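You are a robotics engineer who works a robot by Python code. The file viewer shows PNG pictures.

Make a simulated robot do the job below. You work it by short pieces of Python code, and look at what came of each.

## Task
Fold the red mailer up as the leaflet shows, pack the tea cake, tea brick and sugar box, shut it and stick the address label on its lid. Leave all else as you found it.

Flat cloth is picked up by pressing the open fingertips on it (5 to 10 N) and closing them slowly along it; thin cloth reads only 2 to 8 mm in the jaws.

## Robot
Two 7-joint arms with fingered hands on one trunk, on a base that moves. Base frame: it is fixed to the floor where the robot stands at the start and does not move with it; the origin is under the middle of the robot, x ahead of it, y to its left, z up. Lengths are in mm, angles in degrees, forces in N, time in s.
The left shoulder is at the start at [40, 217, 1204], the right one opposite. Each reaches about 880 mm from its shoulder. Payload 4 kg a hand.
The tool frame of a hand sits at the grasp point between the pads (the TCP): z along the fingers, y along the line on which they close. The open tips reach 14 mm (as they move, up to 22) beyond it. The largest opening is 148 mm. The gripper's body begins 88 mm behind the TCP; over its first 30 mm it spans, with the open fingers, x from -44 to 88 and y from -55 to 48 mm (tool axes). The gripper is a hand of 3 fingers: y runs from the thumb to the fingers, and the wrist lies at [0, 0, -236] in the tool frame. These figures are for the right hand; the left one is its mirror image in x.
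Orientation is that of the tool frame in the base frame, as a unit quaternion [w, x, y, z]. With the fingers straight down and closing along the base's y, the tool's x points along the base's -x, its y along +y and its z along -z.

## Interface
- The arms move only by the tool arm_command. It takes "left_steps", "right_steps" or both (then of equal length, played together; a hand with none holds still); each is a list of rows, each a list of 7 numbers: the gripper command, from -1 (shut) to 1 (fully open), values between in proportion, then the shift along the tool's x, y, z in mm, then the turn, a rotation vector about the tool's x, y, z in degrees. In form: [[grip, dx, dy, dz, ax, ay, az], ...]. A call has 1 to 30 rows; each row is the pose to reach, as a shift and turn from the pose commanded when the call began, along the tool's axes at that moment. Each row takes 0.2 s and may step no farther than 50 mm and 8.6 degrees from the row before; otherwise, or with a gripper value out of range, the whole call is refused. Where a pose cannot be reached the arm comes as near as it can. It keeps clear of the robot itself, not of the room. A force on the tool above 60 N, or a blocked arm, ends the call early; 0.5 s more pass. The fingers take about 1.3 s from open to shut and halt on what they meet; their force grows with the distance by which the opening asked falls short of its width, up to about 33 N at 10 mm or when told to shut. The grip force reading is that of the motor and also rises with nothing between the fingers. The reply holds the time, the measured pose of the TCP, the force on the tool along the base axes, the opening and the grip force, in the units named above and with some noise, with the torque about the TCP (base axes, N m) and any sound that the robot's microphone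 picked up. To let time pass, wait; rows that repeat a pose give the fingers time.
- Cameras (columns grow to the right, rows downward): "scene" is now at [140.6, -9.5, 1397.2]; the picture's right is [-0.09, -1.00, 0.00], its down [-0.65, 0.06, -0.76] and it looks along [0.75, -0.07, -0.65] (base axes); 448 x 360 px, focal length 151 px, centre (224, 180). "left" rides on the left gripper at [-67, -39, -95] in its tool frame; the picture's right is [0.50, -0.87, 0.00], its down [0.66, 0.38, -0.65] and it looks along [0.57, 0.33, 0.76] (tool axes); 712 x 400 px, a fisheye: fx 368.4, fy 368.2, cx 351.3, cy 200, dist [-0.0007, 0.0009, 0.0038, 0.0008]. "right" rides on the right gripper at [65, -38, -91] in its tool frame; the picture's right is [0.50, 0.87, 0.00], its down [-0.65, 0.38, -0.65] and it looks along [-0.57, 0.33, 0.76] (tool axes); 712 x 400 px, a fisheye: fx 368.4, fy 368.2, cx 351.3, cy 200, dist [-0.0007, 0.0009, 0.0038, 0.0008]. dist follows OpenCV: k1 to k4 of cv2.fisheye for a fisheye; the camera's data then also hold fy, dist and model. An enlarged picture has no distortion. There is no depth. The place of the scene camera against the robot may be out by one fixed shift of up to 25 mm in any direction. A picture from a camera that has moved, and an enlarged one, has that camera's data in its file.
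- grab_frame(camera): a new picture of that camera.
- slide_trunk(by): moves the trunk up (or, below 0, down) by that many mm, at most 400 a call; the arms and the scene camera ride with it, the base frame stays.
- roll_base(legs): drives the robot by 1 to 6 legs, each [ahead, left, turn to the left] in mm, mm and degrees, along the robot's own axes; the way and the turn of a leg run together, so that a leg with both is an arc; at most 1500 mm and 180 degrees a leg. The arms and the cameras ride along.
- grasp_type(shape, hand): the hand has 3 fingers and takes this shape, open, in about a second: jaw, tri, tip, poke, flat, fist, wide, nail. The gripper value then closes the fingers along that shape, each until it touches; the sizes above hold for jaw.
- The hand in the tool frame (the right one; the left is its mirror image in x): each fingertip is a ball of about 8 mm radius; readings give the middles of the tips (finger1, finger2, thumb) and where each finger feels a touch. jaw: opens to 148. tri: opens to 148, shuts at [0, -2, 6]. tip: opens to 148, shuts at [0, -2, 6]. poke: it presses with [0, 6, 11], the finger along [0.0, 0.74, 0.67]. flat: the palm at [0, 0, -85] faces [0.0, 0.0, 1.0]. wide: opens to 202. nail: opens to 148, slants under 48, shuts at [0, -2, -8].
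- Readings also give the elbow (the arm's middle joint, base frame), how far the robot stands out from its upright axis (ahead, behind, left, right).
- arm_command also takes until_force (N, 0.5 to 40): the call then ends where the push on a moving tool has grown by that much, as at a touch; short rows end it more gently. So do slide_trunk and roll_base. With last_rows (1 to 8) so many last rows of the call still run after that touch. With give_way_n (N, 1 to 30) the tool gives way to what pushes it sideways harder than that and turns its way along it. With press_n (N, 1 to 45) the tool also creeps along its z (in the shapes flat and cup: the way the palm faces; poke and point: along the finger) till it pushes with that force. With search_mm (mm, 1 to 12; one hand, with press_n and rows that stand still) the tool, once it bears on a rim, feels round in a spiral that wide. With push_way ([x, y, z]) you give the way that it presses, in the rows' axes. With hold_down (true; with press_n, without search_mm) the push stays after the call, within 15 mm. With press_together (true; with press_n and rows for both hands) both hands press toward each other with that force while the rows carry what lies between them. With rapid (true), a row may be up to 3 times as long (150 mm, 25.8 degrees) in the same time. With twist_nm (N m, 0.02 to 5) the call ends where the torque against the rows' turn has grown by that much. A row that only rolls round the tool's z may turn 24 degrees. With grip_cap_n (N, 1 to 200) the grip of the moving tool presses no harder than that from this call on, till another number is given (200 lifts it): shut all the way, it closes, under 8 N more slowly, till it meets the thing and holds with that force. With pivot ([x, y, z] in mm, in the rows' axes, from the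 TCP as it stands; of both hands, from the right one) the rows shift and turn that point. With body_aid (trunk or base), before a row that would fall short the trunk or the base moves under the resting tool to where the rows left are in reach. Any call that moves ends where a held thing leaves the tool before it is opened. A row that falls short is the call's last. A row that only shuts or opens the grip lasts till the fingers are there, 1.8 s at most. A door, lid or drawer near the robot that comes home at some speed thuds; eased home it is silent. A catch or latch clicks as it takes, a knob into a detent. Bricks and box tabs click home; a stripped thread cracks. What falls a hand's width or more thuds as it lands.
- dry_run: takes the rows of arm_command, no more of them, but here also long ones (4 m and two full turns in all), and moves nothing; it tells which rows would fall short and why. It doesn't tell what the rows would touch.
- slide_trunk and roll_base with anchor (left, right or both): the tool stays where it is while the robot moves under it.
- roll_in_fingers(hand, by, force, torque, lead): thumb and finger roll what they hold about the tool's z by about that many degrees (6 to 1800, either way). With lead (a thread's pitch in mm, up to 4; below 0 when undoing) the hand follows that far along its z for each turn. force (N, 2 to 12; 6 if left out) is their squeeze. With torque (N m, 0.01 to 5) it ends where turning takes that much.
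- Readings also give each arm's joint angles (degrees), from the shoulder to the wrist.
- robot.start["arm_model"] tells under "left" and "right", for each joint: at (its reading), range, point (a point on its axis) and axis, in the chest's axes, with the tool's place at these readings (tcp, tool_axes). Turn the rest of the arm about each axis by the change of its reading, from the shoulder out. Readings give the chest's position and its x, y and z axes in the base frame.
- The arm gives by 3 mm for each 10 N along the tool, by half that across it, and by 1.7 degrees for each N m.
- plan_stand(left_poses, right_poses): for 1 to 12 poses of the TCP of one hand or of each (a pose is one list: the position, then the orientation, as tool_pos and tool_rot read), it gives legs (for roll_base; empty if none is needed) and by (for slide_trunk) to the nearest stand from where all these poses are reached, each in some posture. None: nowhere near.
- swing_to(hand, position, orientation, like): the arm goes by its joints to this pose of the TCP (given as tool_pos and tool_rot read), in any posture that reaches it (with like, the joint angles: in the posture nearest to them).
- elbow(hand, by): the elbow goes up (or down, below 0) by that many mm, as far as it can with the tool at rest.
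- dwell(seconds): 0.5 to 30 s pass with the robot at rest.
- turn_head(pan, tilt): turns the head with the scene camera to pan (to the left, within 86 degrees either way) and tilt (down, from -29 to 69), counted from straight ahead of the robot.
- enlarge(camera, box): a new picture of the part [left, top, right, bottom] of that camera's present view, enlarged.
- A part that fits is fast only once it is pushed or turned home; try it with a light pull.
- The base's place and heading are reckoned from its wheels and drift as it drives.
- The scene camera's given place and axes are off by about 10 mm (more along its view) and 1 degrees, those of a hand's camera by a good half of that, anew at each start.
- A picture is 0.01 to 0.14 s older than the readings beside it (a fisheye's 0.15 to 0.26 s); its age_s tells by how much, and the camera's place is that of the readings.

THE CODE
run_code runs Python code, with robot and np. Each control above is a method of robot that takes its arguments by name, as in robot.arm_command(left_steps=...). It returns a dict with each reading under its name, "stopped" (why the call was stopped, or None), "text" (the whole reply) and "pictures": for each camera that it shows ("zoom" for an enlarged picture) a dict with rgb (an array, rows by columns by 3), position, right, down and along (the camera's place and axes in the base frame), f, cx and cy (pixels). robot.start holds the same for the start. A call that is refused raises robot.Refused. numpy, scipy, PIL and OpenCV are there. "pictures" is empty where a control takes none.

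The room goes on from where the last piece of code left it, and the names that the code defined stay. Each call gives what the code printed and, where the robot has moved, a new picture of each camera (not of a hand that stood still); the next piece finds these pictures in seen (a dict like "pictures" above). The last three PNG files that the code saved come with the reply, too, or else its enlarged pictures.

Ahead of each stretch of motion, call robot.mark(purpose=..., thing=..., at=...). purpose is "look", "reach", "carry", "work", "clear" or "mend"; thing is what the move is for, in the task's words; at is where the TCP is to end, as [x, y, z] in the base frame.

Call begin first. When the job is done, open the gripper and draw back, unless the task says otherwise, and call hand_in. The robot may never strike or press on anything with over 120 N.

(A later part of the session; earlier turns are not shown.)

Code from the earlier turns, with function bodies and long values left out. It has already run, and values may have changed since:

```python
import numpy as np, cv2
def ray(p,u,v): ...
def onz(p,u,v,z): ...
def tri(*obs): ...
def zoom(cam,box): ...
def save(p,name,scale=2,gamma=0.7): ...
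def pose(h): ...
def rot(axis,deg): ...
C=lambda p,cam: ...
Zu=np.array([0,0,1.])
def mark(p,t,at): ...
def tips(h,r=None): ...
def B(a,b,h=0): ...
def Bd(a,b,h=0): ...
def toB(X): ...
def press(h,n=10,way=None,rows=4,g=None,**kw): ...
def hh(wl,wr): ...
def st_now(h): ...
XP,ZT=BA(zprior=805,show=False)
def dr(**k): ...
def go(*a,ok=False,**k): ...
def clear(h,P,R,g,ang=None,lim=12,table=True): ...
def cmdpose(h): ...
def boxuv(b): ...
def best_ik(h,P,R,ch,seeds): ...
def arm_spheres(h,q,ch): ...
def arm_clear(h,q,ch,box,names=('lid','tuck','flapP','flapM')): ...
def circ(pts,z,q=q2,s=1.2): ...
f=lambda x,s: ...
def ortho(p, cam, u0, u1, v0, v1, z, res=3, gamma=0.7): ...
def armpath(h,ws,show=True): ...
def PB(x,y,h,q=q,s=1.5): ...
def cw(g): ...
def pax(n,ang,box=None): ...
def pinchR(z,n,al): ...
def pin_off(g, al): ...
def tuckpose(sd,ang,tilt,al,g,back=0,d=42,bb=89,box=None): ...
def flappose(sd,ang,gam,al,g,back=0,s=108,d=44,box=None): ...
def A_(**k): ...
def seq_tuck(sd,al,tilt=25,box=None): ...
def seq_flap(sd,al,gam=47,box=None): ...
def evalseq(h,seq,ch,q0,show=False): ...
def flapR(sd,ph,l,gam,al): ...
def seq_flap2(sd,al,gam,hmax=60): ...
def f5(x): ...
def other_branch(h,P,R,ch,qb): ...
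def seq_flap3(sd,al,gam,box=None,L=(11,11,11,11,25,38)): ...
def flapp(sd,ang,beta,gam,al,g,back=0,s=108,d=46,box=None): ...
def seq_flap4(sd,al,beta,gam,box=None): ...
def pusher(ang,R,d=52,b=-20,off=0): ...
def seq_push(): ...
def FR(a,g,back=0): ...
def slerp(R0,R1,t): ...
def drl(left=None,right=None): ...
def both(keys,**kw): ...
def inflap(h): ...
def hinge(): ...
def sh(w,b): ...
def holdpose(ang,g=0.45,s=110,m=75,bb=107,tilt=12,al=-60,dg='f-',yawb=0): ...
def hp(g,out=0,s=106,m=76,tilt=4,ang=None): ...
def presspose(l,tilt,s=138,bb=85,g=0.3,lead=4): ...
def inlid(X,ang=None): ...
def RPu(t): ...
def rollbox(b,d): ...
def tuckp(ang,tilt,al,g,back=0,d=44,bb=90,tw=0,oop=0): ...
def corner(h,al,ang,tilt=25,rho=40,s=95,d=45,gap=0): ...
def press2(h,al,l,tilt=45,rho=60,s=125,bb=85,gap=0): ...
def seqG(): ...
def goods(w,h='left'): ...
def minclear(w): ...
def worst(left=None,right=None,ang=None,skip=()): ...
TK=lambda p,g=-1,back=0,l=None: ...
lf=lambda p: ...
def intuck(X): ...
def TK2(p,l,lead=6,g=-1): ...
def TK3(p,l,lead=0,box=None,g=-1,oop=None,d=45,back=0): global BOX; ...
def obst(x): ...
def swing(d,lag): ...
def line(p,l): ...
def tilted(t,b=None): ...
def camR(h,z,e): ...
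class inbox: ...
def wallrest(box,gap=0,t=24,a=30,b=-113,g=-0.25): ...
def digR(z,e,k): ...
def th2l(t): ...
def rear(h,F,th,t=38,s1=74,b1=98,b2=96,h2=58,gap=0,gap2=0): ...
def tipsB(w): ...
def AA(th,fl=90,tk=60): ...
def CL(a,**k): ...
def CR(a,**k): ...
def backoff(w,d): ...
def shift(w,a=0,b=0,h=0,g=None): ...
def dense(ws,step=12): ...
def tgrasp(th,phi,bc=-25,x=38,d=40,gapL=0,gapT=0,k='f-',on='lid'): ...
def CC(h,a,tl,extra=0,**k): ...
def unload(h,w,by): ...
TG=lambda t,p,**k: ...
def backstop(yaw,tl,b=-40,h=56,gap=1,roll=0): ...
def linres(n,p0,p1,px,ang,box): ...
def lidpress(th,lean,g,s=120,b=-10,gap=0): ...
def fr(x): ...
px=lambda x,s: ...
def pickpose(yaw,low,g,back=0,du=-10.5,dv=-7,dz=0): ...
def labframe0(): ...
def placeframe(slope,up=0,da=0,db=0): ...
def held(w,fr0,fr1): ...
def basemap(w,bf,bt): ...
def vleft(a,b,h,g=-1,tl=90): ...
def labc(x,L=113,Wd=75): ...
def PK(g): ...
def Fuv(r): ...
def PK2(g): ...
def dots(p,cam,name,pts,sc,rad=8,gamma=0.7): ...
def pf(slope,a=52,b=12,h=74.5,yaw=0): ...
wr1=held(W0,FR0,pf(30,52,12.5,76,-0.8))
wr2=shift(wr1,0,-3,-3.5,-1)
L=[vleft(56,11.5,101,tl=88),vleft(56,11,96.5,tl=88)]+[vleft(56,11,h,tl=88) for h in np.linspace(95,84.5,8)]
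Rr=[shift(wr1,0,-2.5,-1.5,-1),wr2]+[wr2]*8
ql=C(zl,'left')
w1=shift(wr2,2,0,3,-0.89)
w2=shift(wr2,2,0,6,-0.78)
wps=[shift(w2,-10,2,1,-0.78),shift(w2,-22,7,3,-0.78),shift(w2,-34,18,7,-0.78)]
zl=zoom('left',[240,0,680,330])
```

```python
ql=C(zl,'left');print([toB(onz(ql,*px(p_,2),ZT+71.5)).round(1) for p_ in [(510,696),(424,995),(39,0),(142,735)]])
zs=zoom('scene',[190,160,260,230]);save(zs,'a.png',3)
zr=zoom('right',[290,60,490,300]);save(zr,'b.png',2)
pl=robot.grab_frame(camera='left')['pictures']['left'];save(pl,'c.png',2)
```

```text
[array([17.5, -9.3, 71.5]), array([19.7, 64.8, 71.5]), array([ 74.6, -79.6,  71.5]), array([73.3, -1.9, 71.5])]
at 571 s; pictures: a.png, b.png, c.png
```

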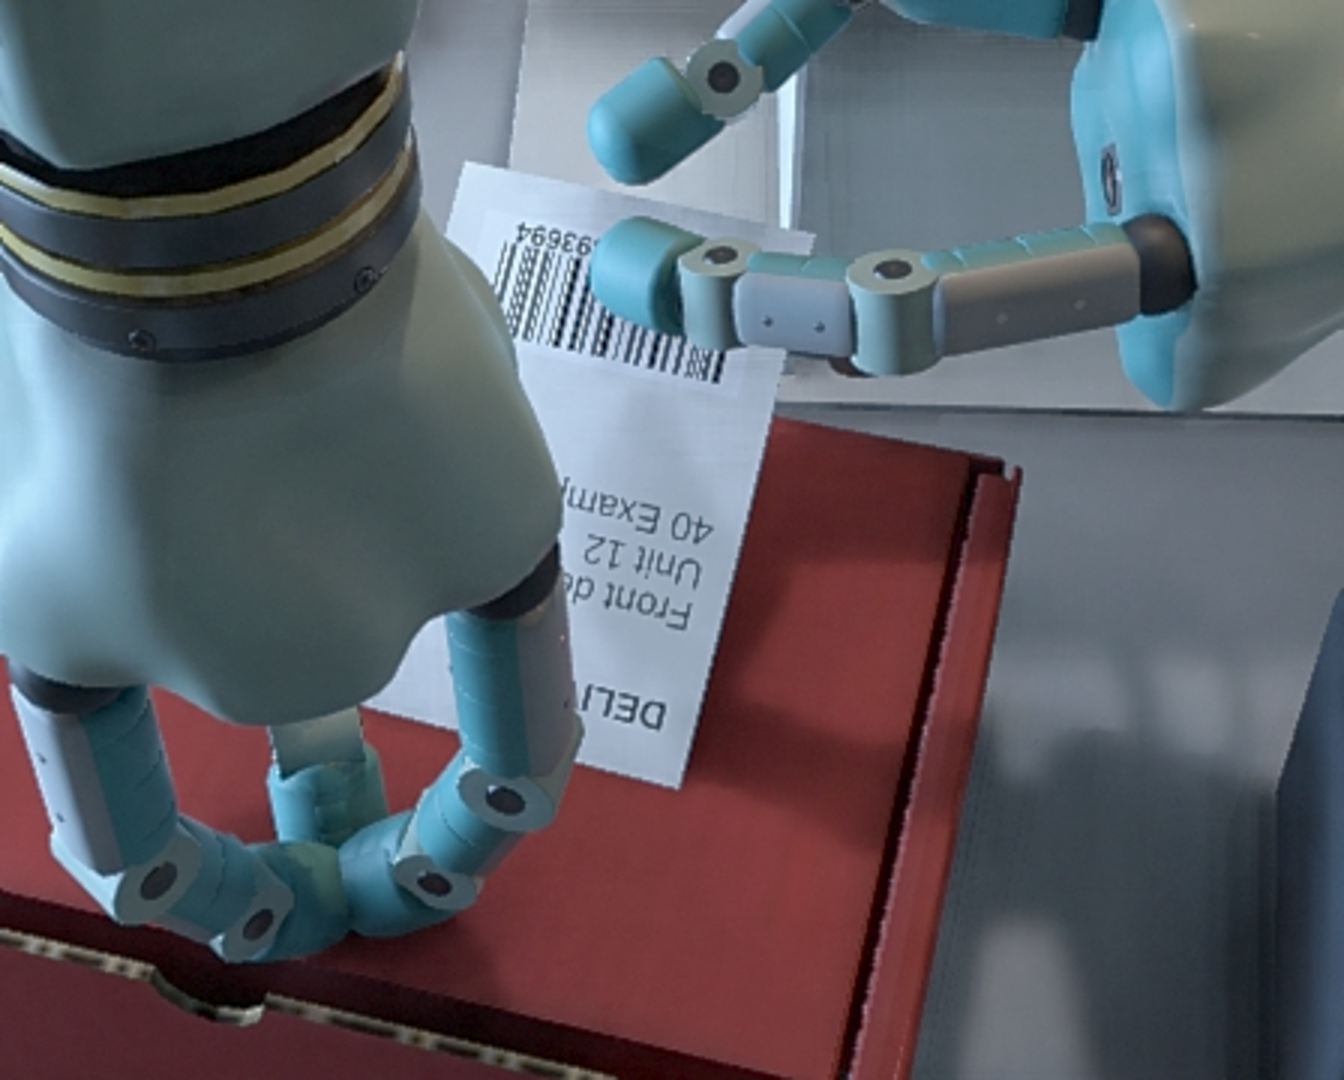

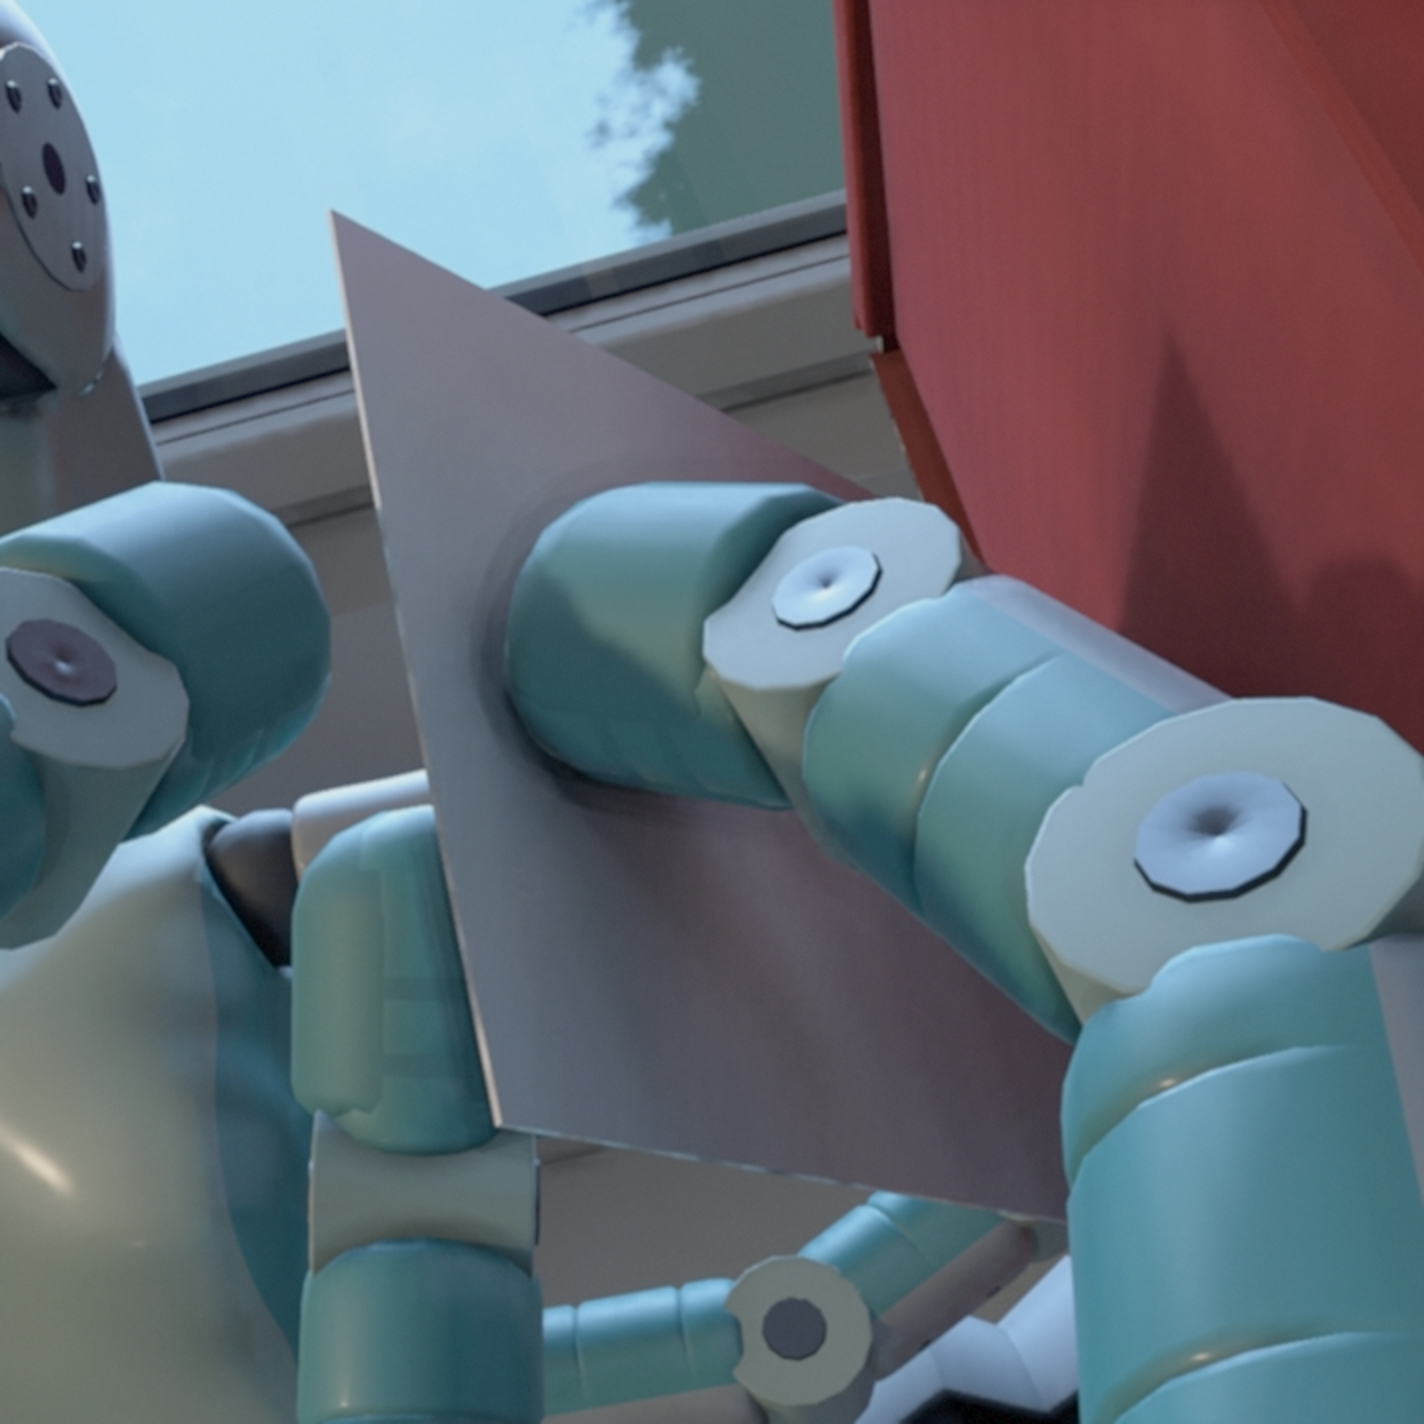

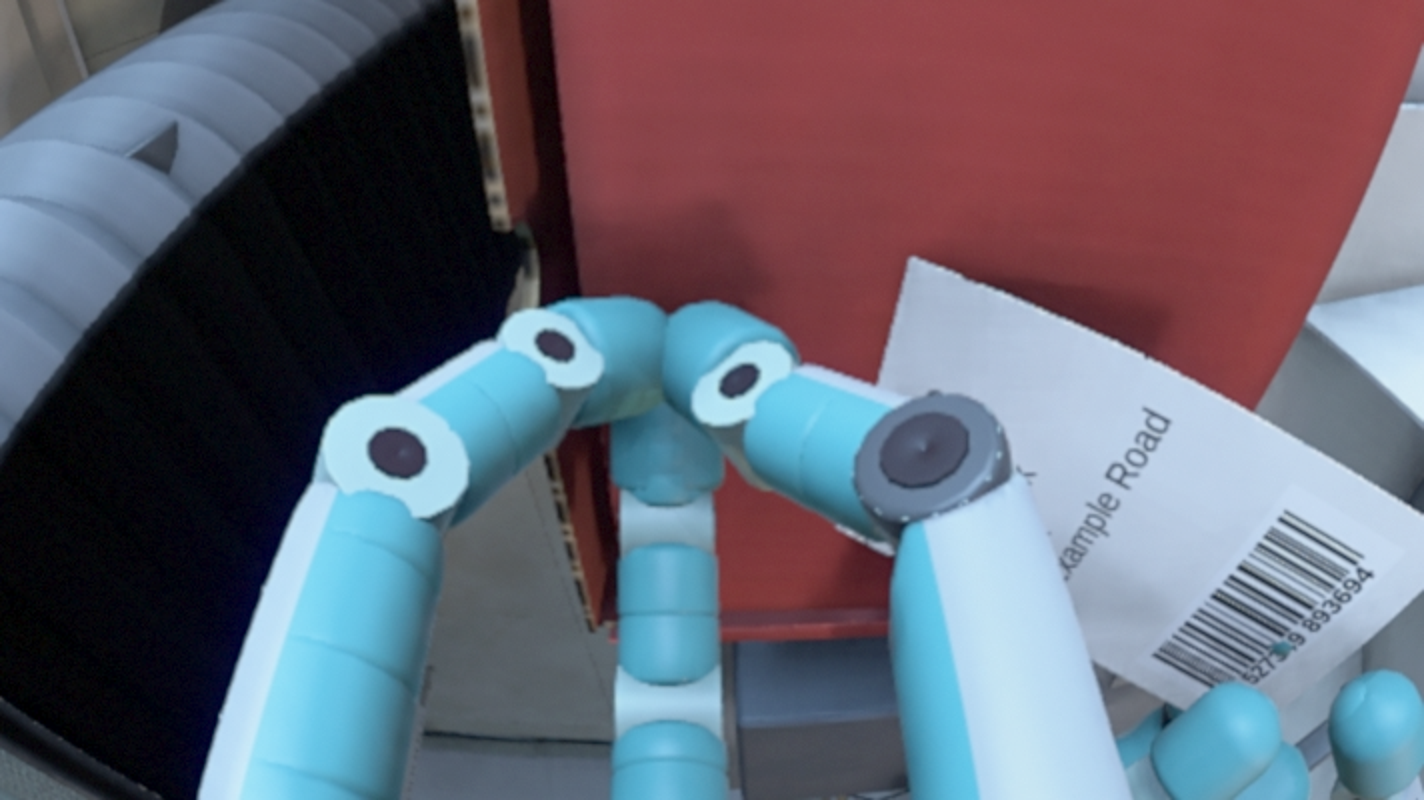

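```python
qs=C(zs,'scene');qr=C(zr,'right');ql=C(zl,'left')
X,e=tri((qs,*px((466,162),3)),(qr,*px((331,209),2)));print('FL',toB(X).round(1),e);FLx=toB(X)
X,e=tri((qs,*px((814,234),3)),(qr,*px((497,1125),2)));print('FR',toB(X).round(1),e)
X,e=tri((qs,*px((681,789),3)),(ql,*px((424,995),2)));print('NR',toB(X).round(1),e)
print([toB(t).round(1) for t in tips('right')])
o,d=ray(ql,*px((1108,1214),2));t=tips('right')[0];X=o+d*((t-o)@d-6);print('spot',toB(X).round(1))
print(toB(cmdpose('right')[0]),toB(w2[0]))
```

```text
FL [-75.5  -5.7 141.1] [2.7, 2.7]
FR [-74.3  69.7 140.1] [3.0, 3.0]
NR [17.9 64.  73.9] [2.6, 2.6]
[array([-69.6,  36.6, 124. ]), array([-50.2,  41.5, 143.4]), array([-74.4,  32.8, 151.1])]
spot [-63.   36.9 129.8]
[-68.3  43.9 139.4] [-34.3  25.9 132.4]
at 571 s; pictures: none, as the robot has not moved
```

```python
w3=st_now('right')
wps=[shift(w3,3,-2,1,-0.78),shift(w3,22,-14,0,-0.78),shift(w3,36,-19,-4,-0.78),shift(w3,42,-19.5,-7,-0.78)]
wl=[vleft(56,11,100,tl=88),vleft(54,11,110,tl=88),vleft(52,11,110,tl=88),vleft(51,11,108,tl=88)]
worst(left=wl,right=wps,skip=('LABEL',));print(hh(vleft(36,11,84,tl=88),wps[-1]),hh(wl[-1],wps[-1]))
mark('mend','address label',wps[-1][0])
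r=go(left=wl,right=wps,vmax=9,hold=2,ok=True)
print(toB(pose('right')[0]),toB(pose('left')[0]))
zl=zoom('left',[240,0,680,330]);save(zl,'a.png',2)
zs=zoom('scene',[190,160,260,230]);save(zs,'b.png',3)
zr=zoom('right',[290,60,490,300]);save(zr,'c.png',1.5)
```

```text
5 steps; nearest: [(4.0, 4, 'lid-:f11=4'), (11.0, 0, 'lid-:thtip=11'), (12.0, 1, 'back+:f11=12'), (13.0, 4, 'spineP-:palm=13'), (15.0, 4, 'innerP+:palm=15')]
(18, 'th0', 'f2tip') (26, 'th1', 'f2tip')
left pos [621.6 -24.3 912. ] uv [610.1 121.5 912. ] F [0.6 0.3 0.4] w 0.0 gf 20.5 elb [ 567.  399. 1091.] q [  90.   27.  -76.  122. -126.  124.   72.]
right pos [693.5 -54.7 938.4] uv [687.1 108.7 938.4] F [ 0.2  0.3 -0.4] w 16.6 gf 0.1 elb [ 621. -365.  951.] q [ 64.  36. -73. 100. -46.  45. -44.]
t 573.6 stopped None ['left_mean force: [-0.21, 0.28, -0.08]', 'right_mean force: [-0.17, -0.2, 0.05]', 'right_touch: [[6.9, 6.4, 7.1], -, -]', "left joints allow a turn about the tool's z of: [250.0, -130.0]", "right joints allow a turn about the tool's z of: [290.0, -140.0]", 'stops so far: 1, the hardest at 86 N']
[-25.2  21.3 134.2] [ 52.3  11.8 107.8]
at 574 s; pictures: scene, right, left, a.png, b.png, c.png
```

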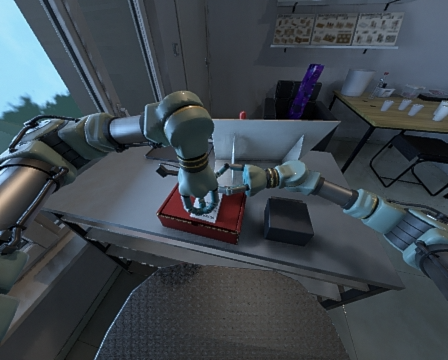

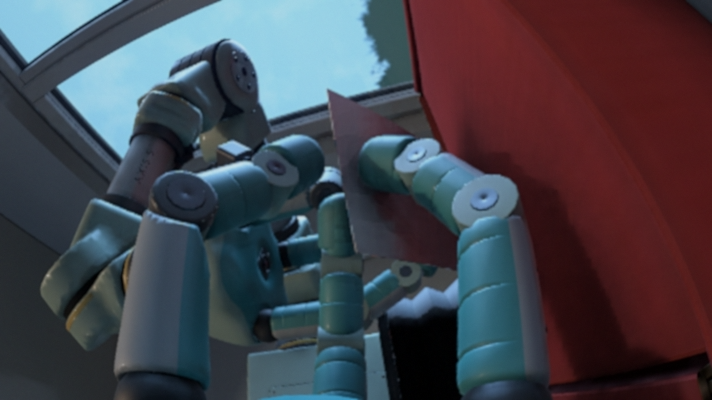

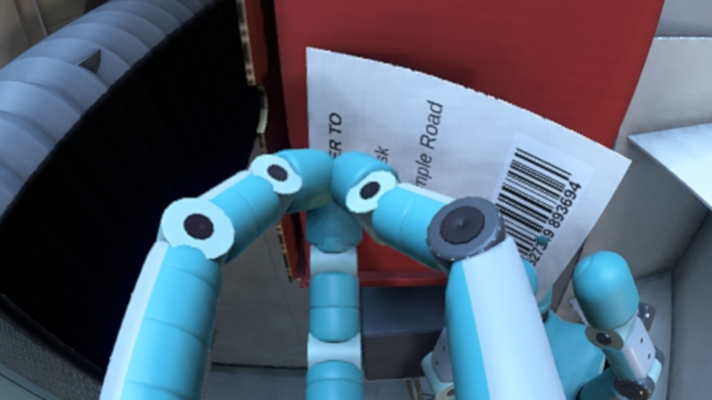

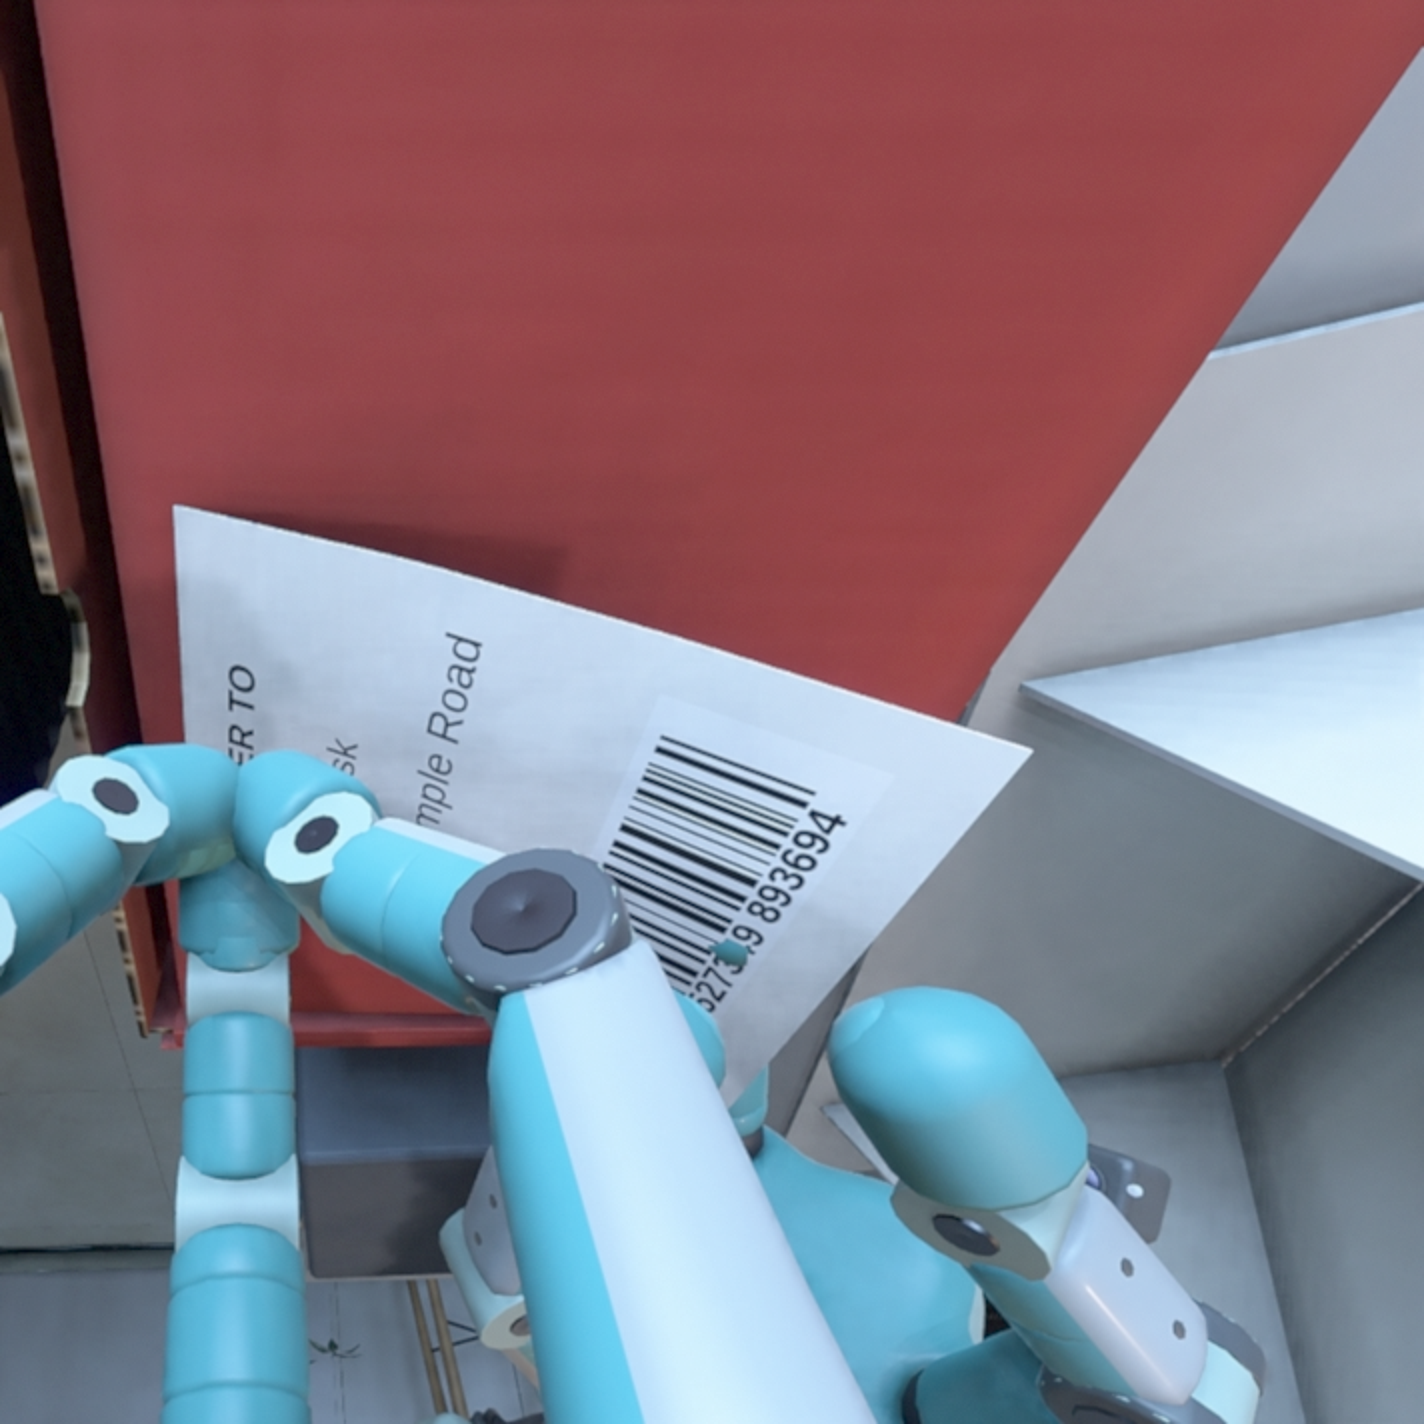

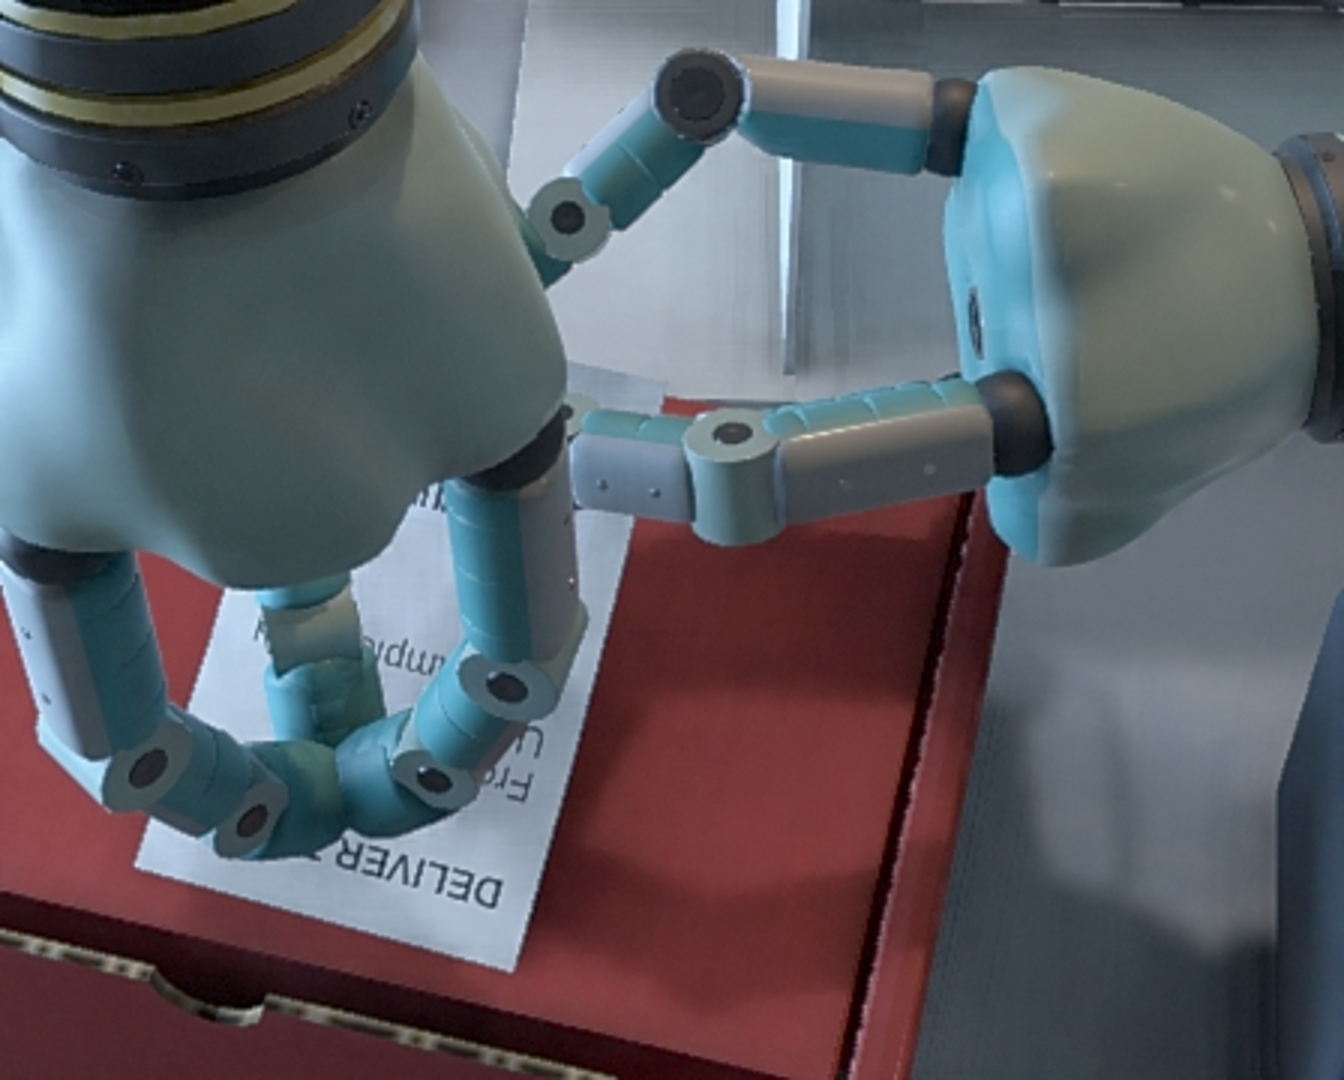

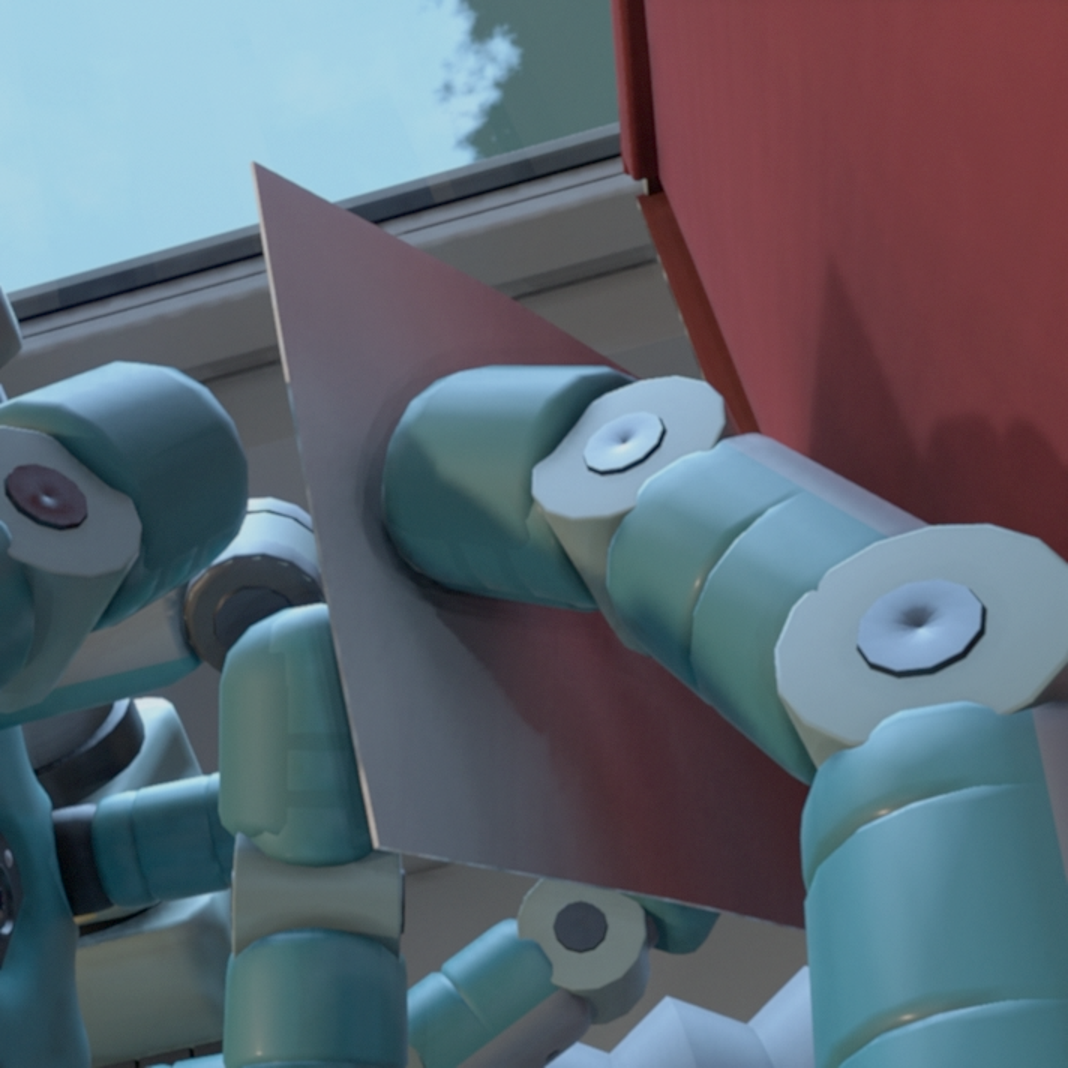

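```python
qs=C(zs,'scene');qr=C(zr,'right');ql=C(zl,'left')
print('L label',[toB(onz(ql,*px(p_,2),ZT+72)).round(1) for p_ in [(173,505),(186,742)]],'lid',[toB(onz(ql,*px(p_,2),ZT+71.5)).round(1) for p_ in [(37,0),(112,520),(142,740)]])
print('S label',[toB(onz(qs,*px(p_,3),ZT+73.5)).round(1) for p_ in [(135,866),(515,972)]],'lid',[toB(onz(qs,*px(p_,3),ZT+73.5)).round(1) for p_ in [(0,890),(800,1072)]])
X,e=tri((ql,*px((1033,751),2)),(qr,*px((254,162),1.5)));print('FL',toB(X).round(1),e)
X,e=tri((qs,*px((667,383),3)),(qr,*px((375,847),1.5)));print('FR',toB(X).round(1),e)
```

```text
L label [array([ 64. , -27.5,  72. ]), array([64.7, 16.9, 72. ])] lid [array([ 74.8, -80.5,  71.5]), array([ 73.7, -25. ,  71.5]), array([73.3, 16.9, 71.5])]
S label [array([ 58.5, -30.9,  73.5]), array([61. , 45.2, 73.5])] lid [array([ 70. , -53.1,  73.5]), array([66.7, 99.6, 73.5])]
FL [-32.3 -23.6 130. ] [0.2, 0.2]
FR [-33.7  50.3 131.3] [3.4, 3.4]
at 574 s; pictures: none, as the robot has not moved
```

```python
w4=st_now('right');Pc=tips('right')[0];Q=rot(Zu,3.0)
w5=(Pc+Q@(w4[0]-Pc)+Bd(0.5,-1,0),Q@w4[1],-0.78)
print(clear('right',*w5,None,15))
mark('mend','address label',w5[0])
r=go(right=[w5],left=[vleft(49,12,103,tl=88)],wmax=1.1,hold=2,ok=True)
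print(toB(pose('right')[0]),toB(pose('left')[0]))
zl=zoom('left',[240,0,680,330]);save(zl,'a.png',2)
zs=zoom('scene',[190,160,260,230]);save(zs,'b.png',3)
```

```text
['lid-:f11=4', 'lid-:palm=14', 'sideP+:palm=15', 'spineP-:palm=13', 'innerP+:palm=14', 'LABEL:wrist=21']
left pos [624.2 -26.7 908.7] uv [613.2 119.8 908.7] F [ 0.5 -0.2  0.2] w 0.0 gf 20.6 elb [ 565.  397. 1091.] q [  90.   27.  -77.  122. -126.  123.   72.]
right pos [693.4 -55.  938.2] uv [687.1 108.4 938.2] F [-1.1 -0.3  1. ] w 16.3 gf 0.2 elb [ 625. -356.  953.] q [ 64.  34. -73.  97. -46.  50. -48.]
t 574.9 stopped None ['left_mean force: [0.29, -0.1, -0.2]', 'right_mean force: [-0.11, 0.22, 0.21]', 'right_touch: [[6.6, 5.6, 6.8], -, -]', "left joints allow a turn about the tool's z of: [250.0, -130.0]", "right joints allow a turn about the tool's z of: [290.0, -130.0]", 'stops so far: 1, the hardest at 86 N']
[-25.2  21.6 134. ] [ 49.1  13.4 104.5]
at 575 s; pictures: scene, right, left, a.png, b.png
```

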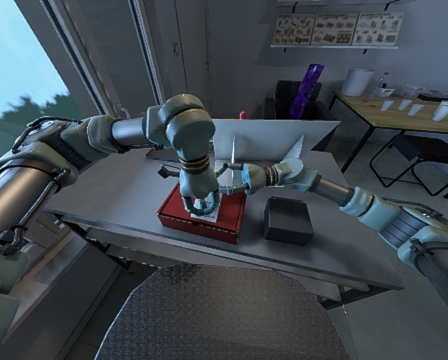

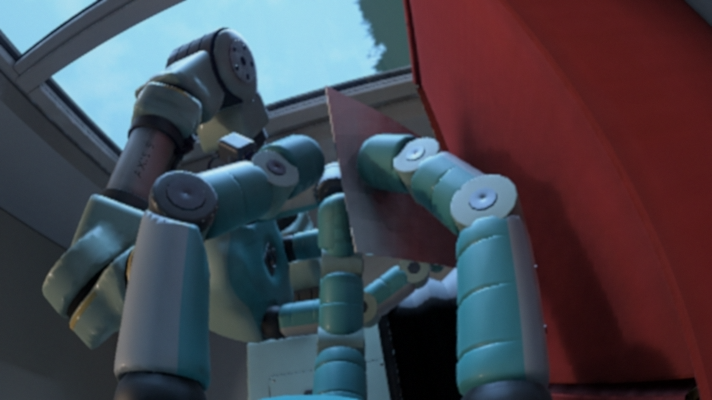

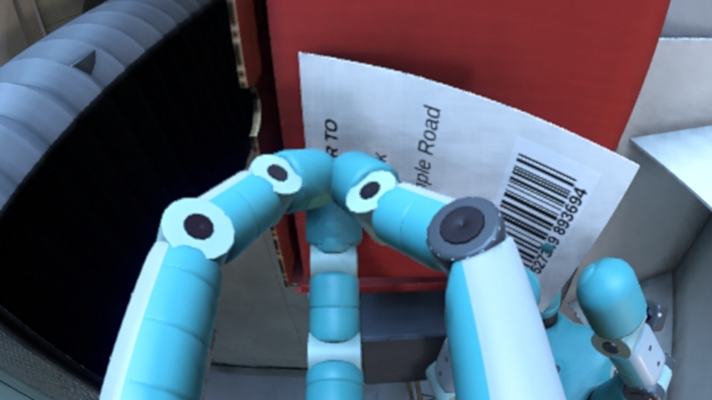

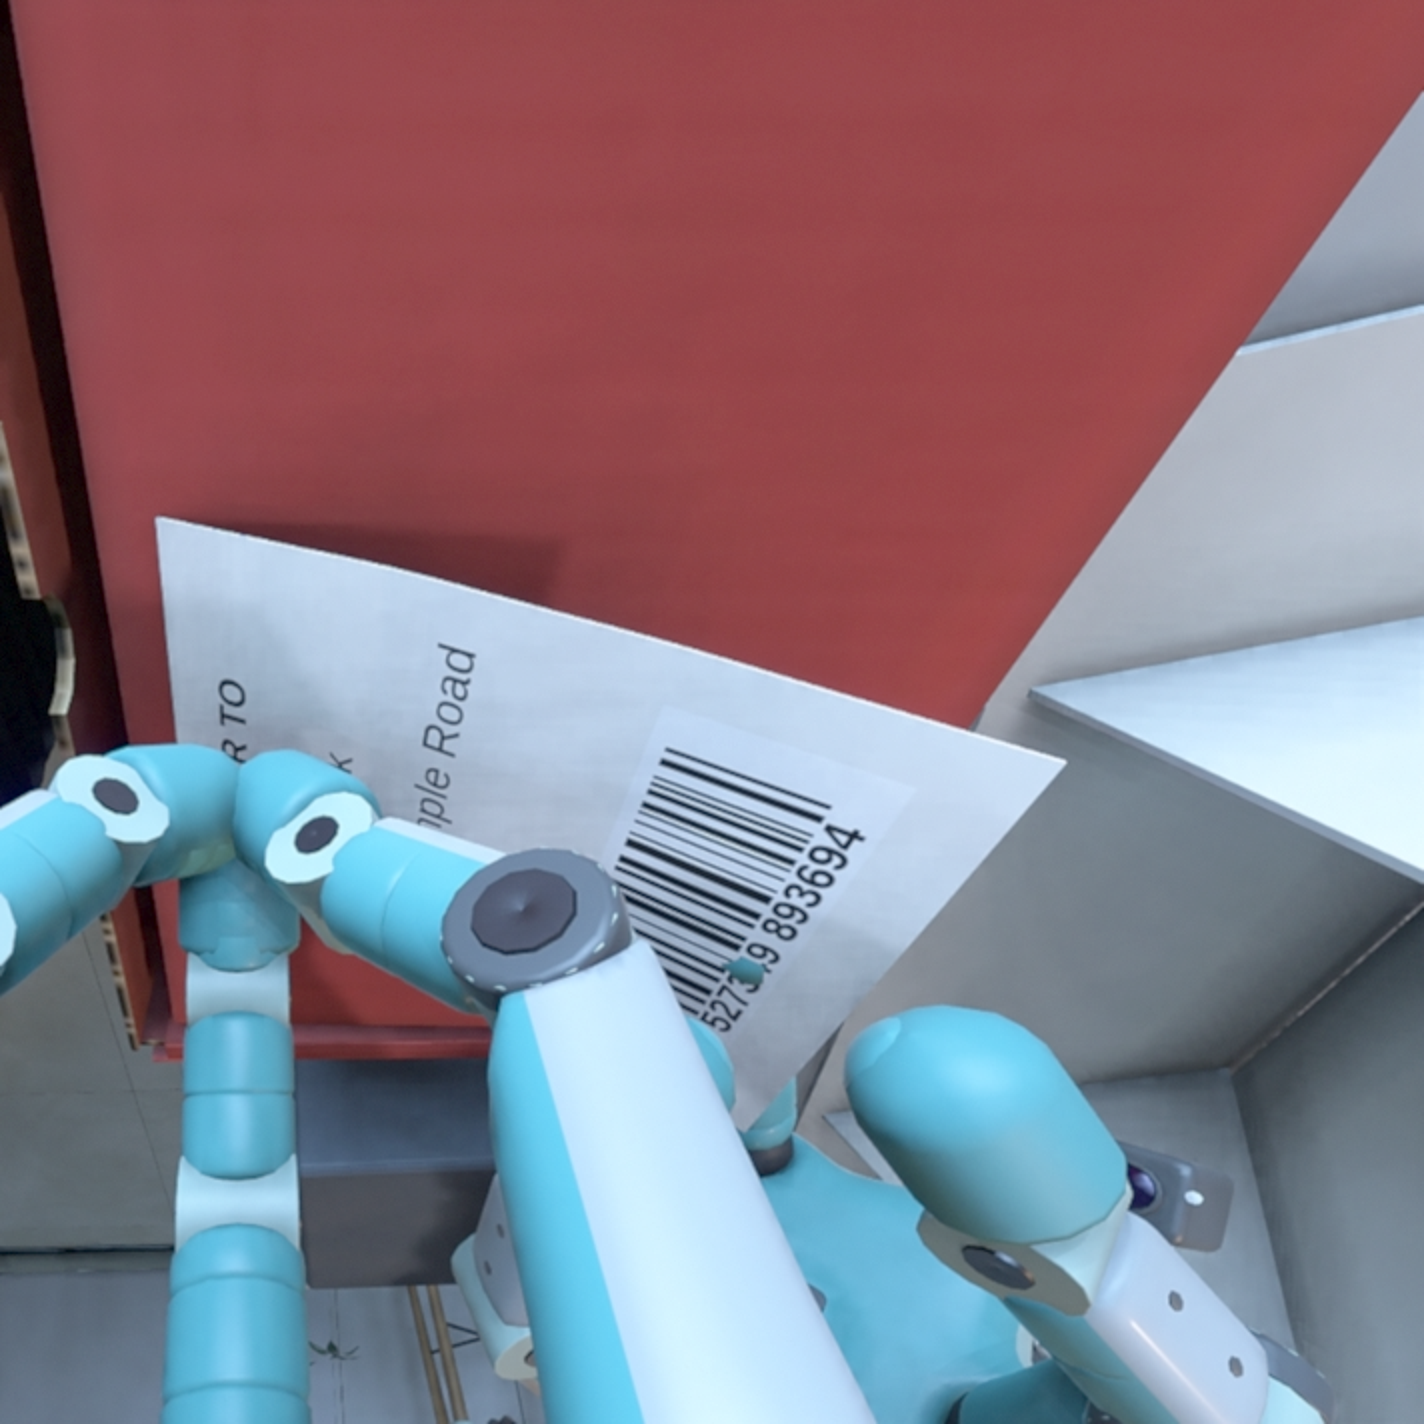

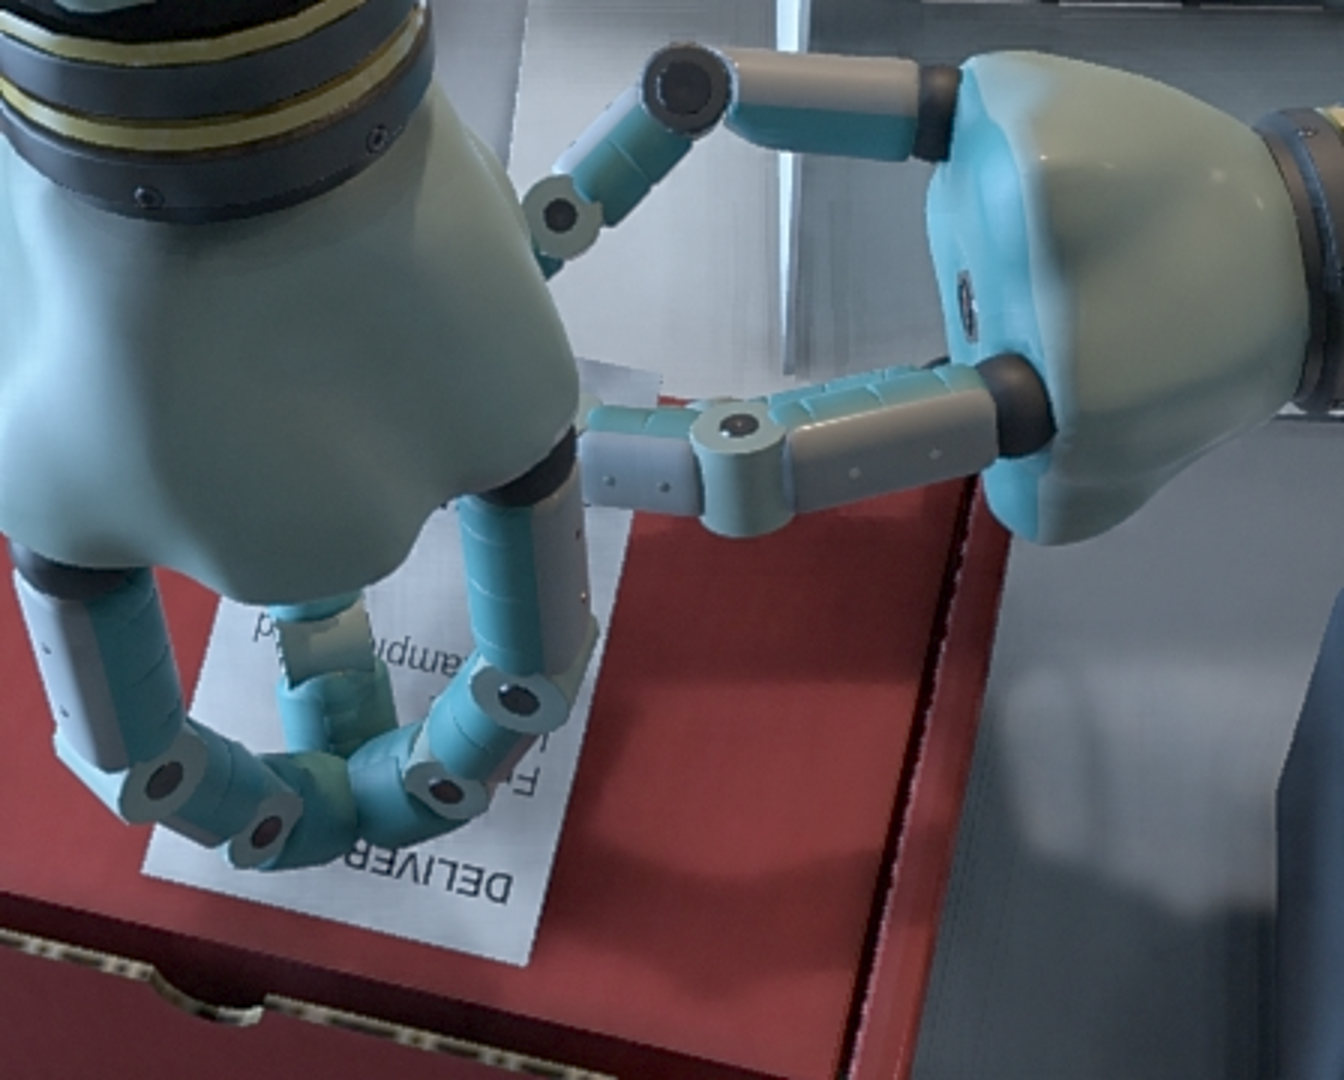

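```python
mark('work','address label',B(35,12,85))
L=[vleft(a,12,h,tl=88) for a,h in [(49,99),(46.5,95),(44,92),(41.5,89.5),(38.5,87),(36,85),(35.5,83.5)]]
r=go(left=L,until_force=4)
r=press('left',8,rows=5)
print(toB(pose('left')[0]))
zl=zoom('left',[200,0,680,330]);save(zl,'a.png',2)
zs=zoom('scene',[190,160,260,230]);save(zs,'b.png',3)
```

```text
left pos [638.4 -29.1 891.8] uv [627.6 120.7 891.8] F [-0.3  0.7  0.6] w 0.0 gf 20.0 elb [ 563.  398. 1079.] q [  88.   27.  -79.  119. -128.  121.   70.]
t 577.1 stopped stopped in row 7 (left hand): the force on the tool changed by as much as was asked; the commanded pose now lies on the row's line, as far along as the tool got ['right_touch: [[7.4, 10.0, 7.3], -, -]', "left joints allow a turn about the tool's z of: [250.0, -130.0]", 'stops so far: 1, the hardest at 86 N', "stopped in row 7 (left hand): the force on the tool changed by as much as was asked; the commanded pose now lies on the row's line, as far along as the tool got"]
left pos [638.1 -30.2 889.8] uv [627.5 119.6 889.8] F [-0.3  1.3  8.4] w 0.0 gf 19.8 elb [ 566.  395. 1078.] q [  88.   27.  -79.  120. -128.  121.   71.]
t 578.3 stopped None ['left_mean force: [0.63, 0.93, 6.76]', 'right_mean force: [-0.39, 0.14, -0.41]', 'right_touch: [[7.4, 9.2, 7.6], -, -]', "left joints allow a turn about the tool's z of: [250.0, -130.0]", 'stops so far: 1, the hardest at 86 N']
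tips [array([40.5,  9.6, 78.2]), array([35.9, 19.4, 79.5]), array([30.8, 10.3, 79.3])]
[34.8 13.  85.6]
at 578 s; pictures: scene, left, a.png, b.png
```

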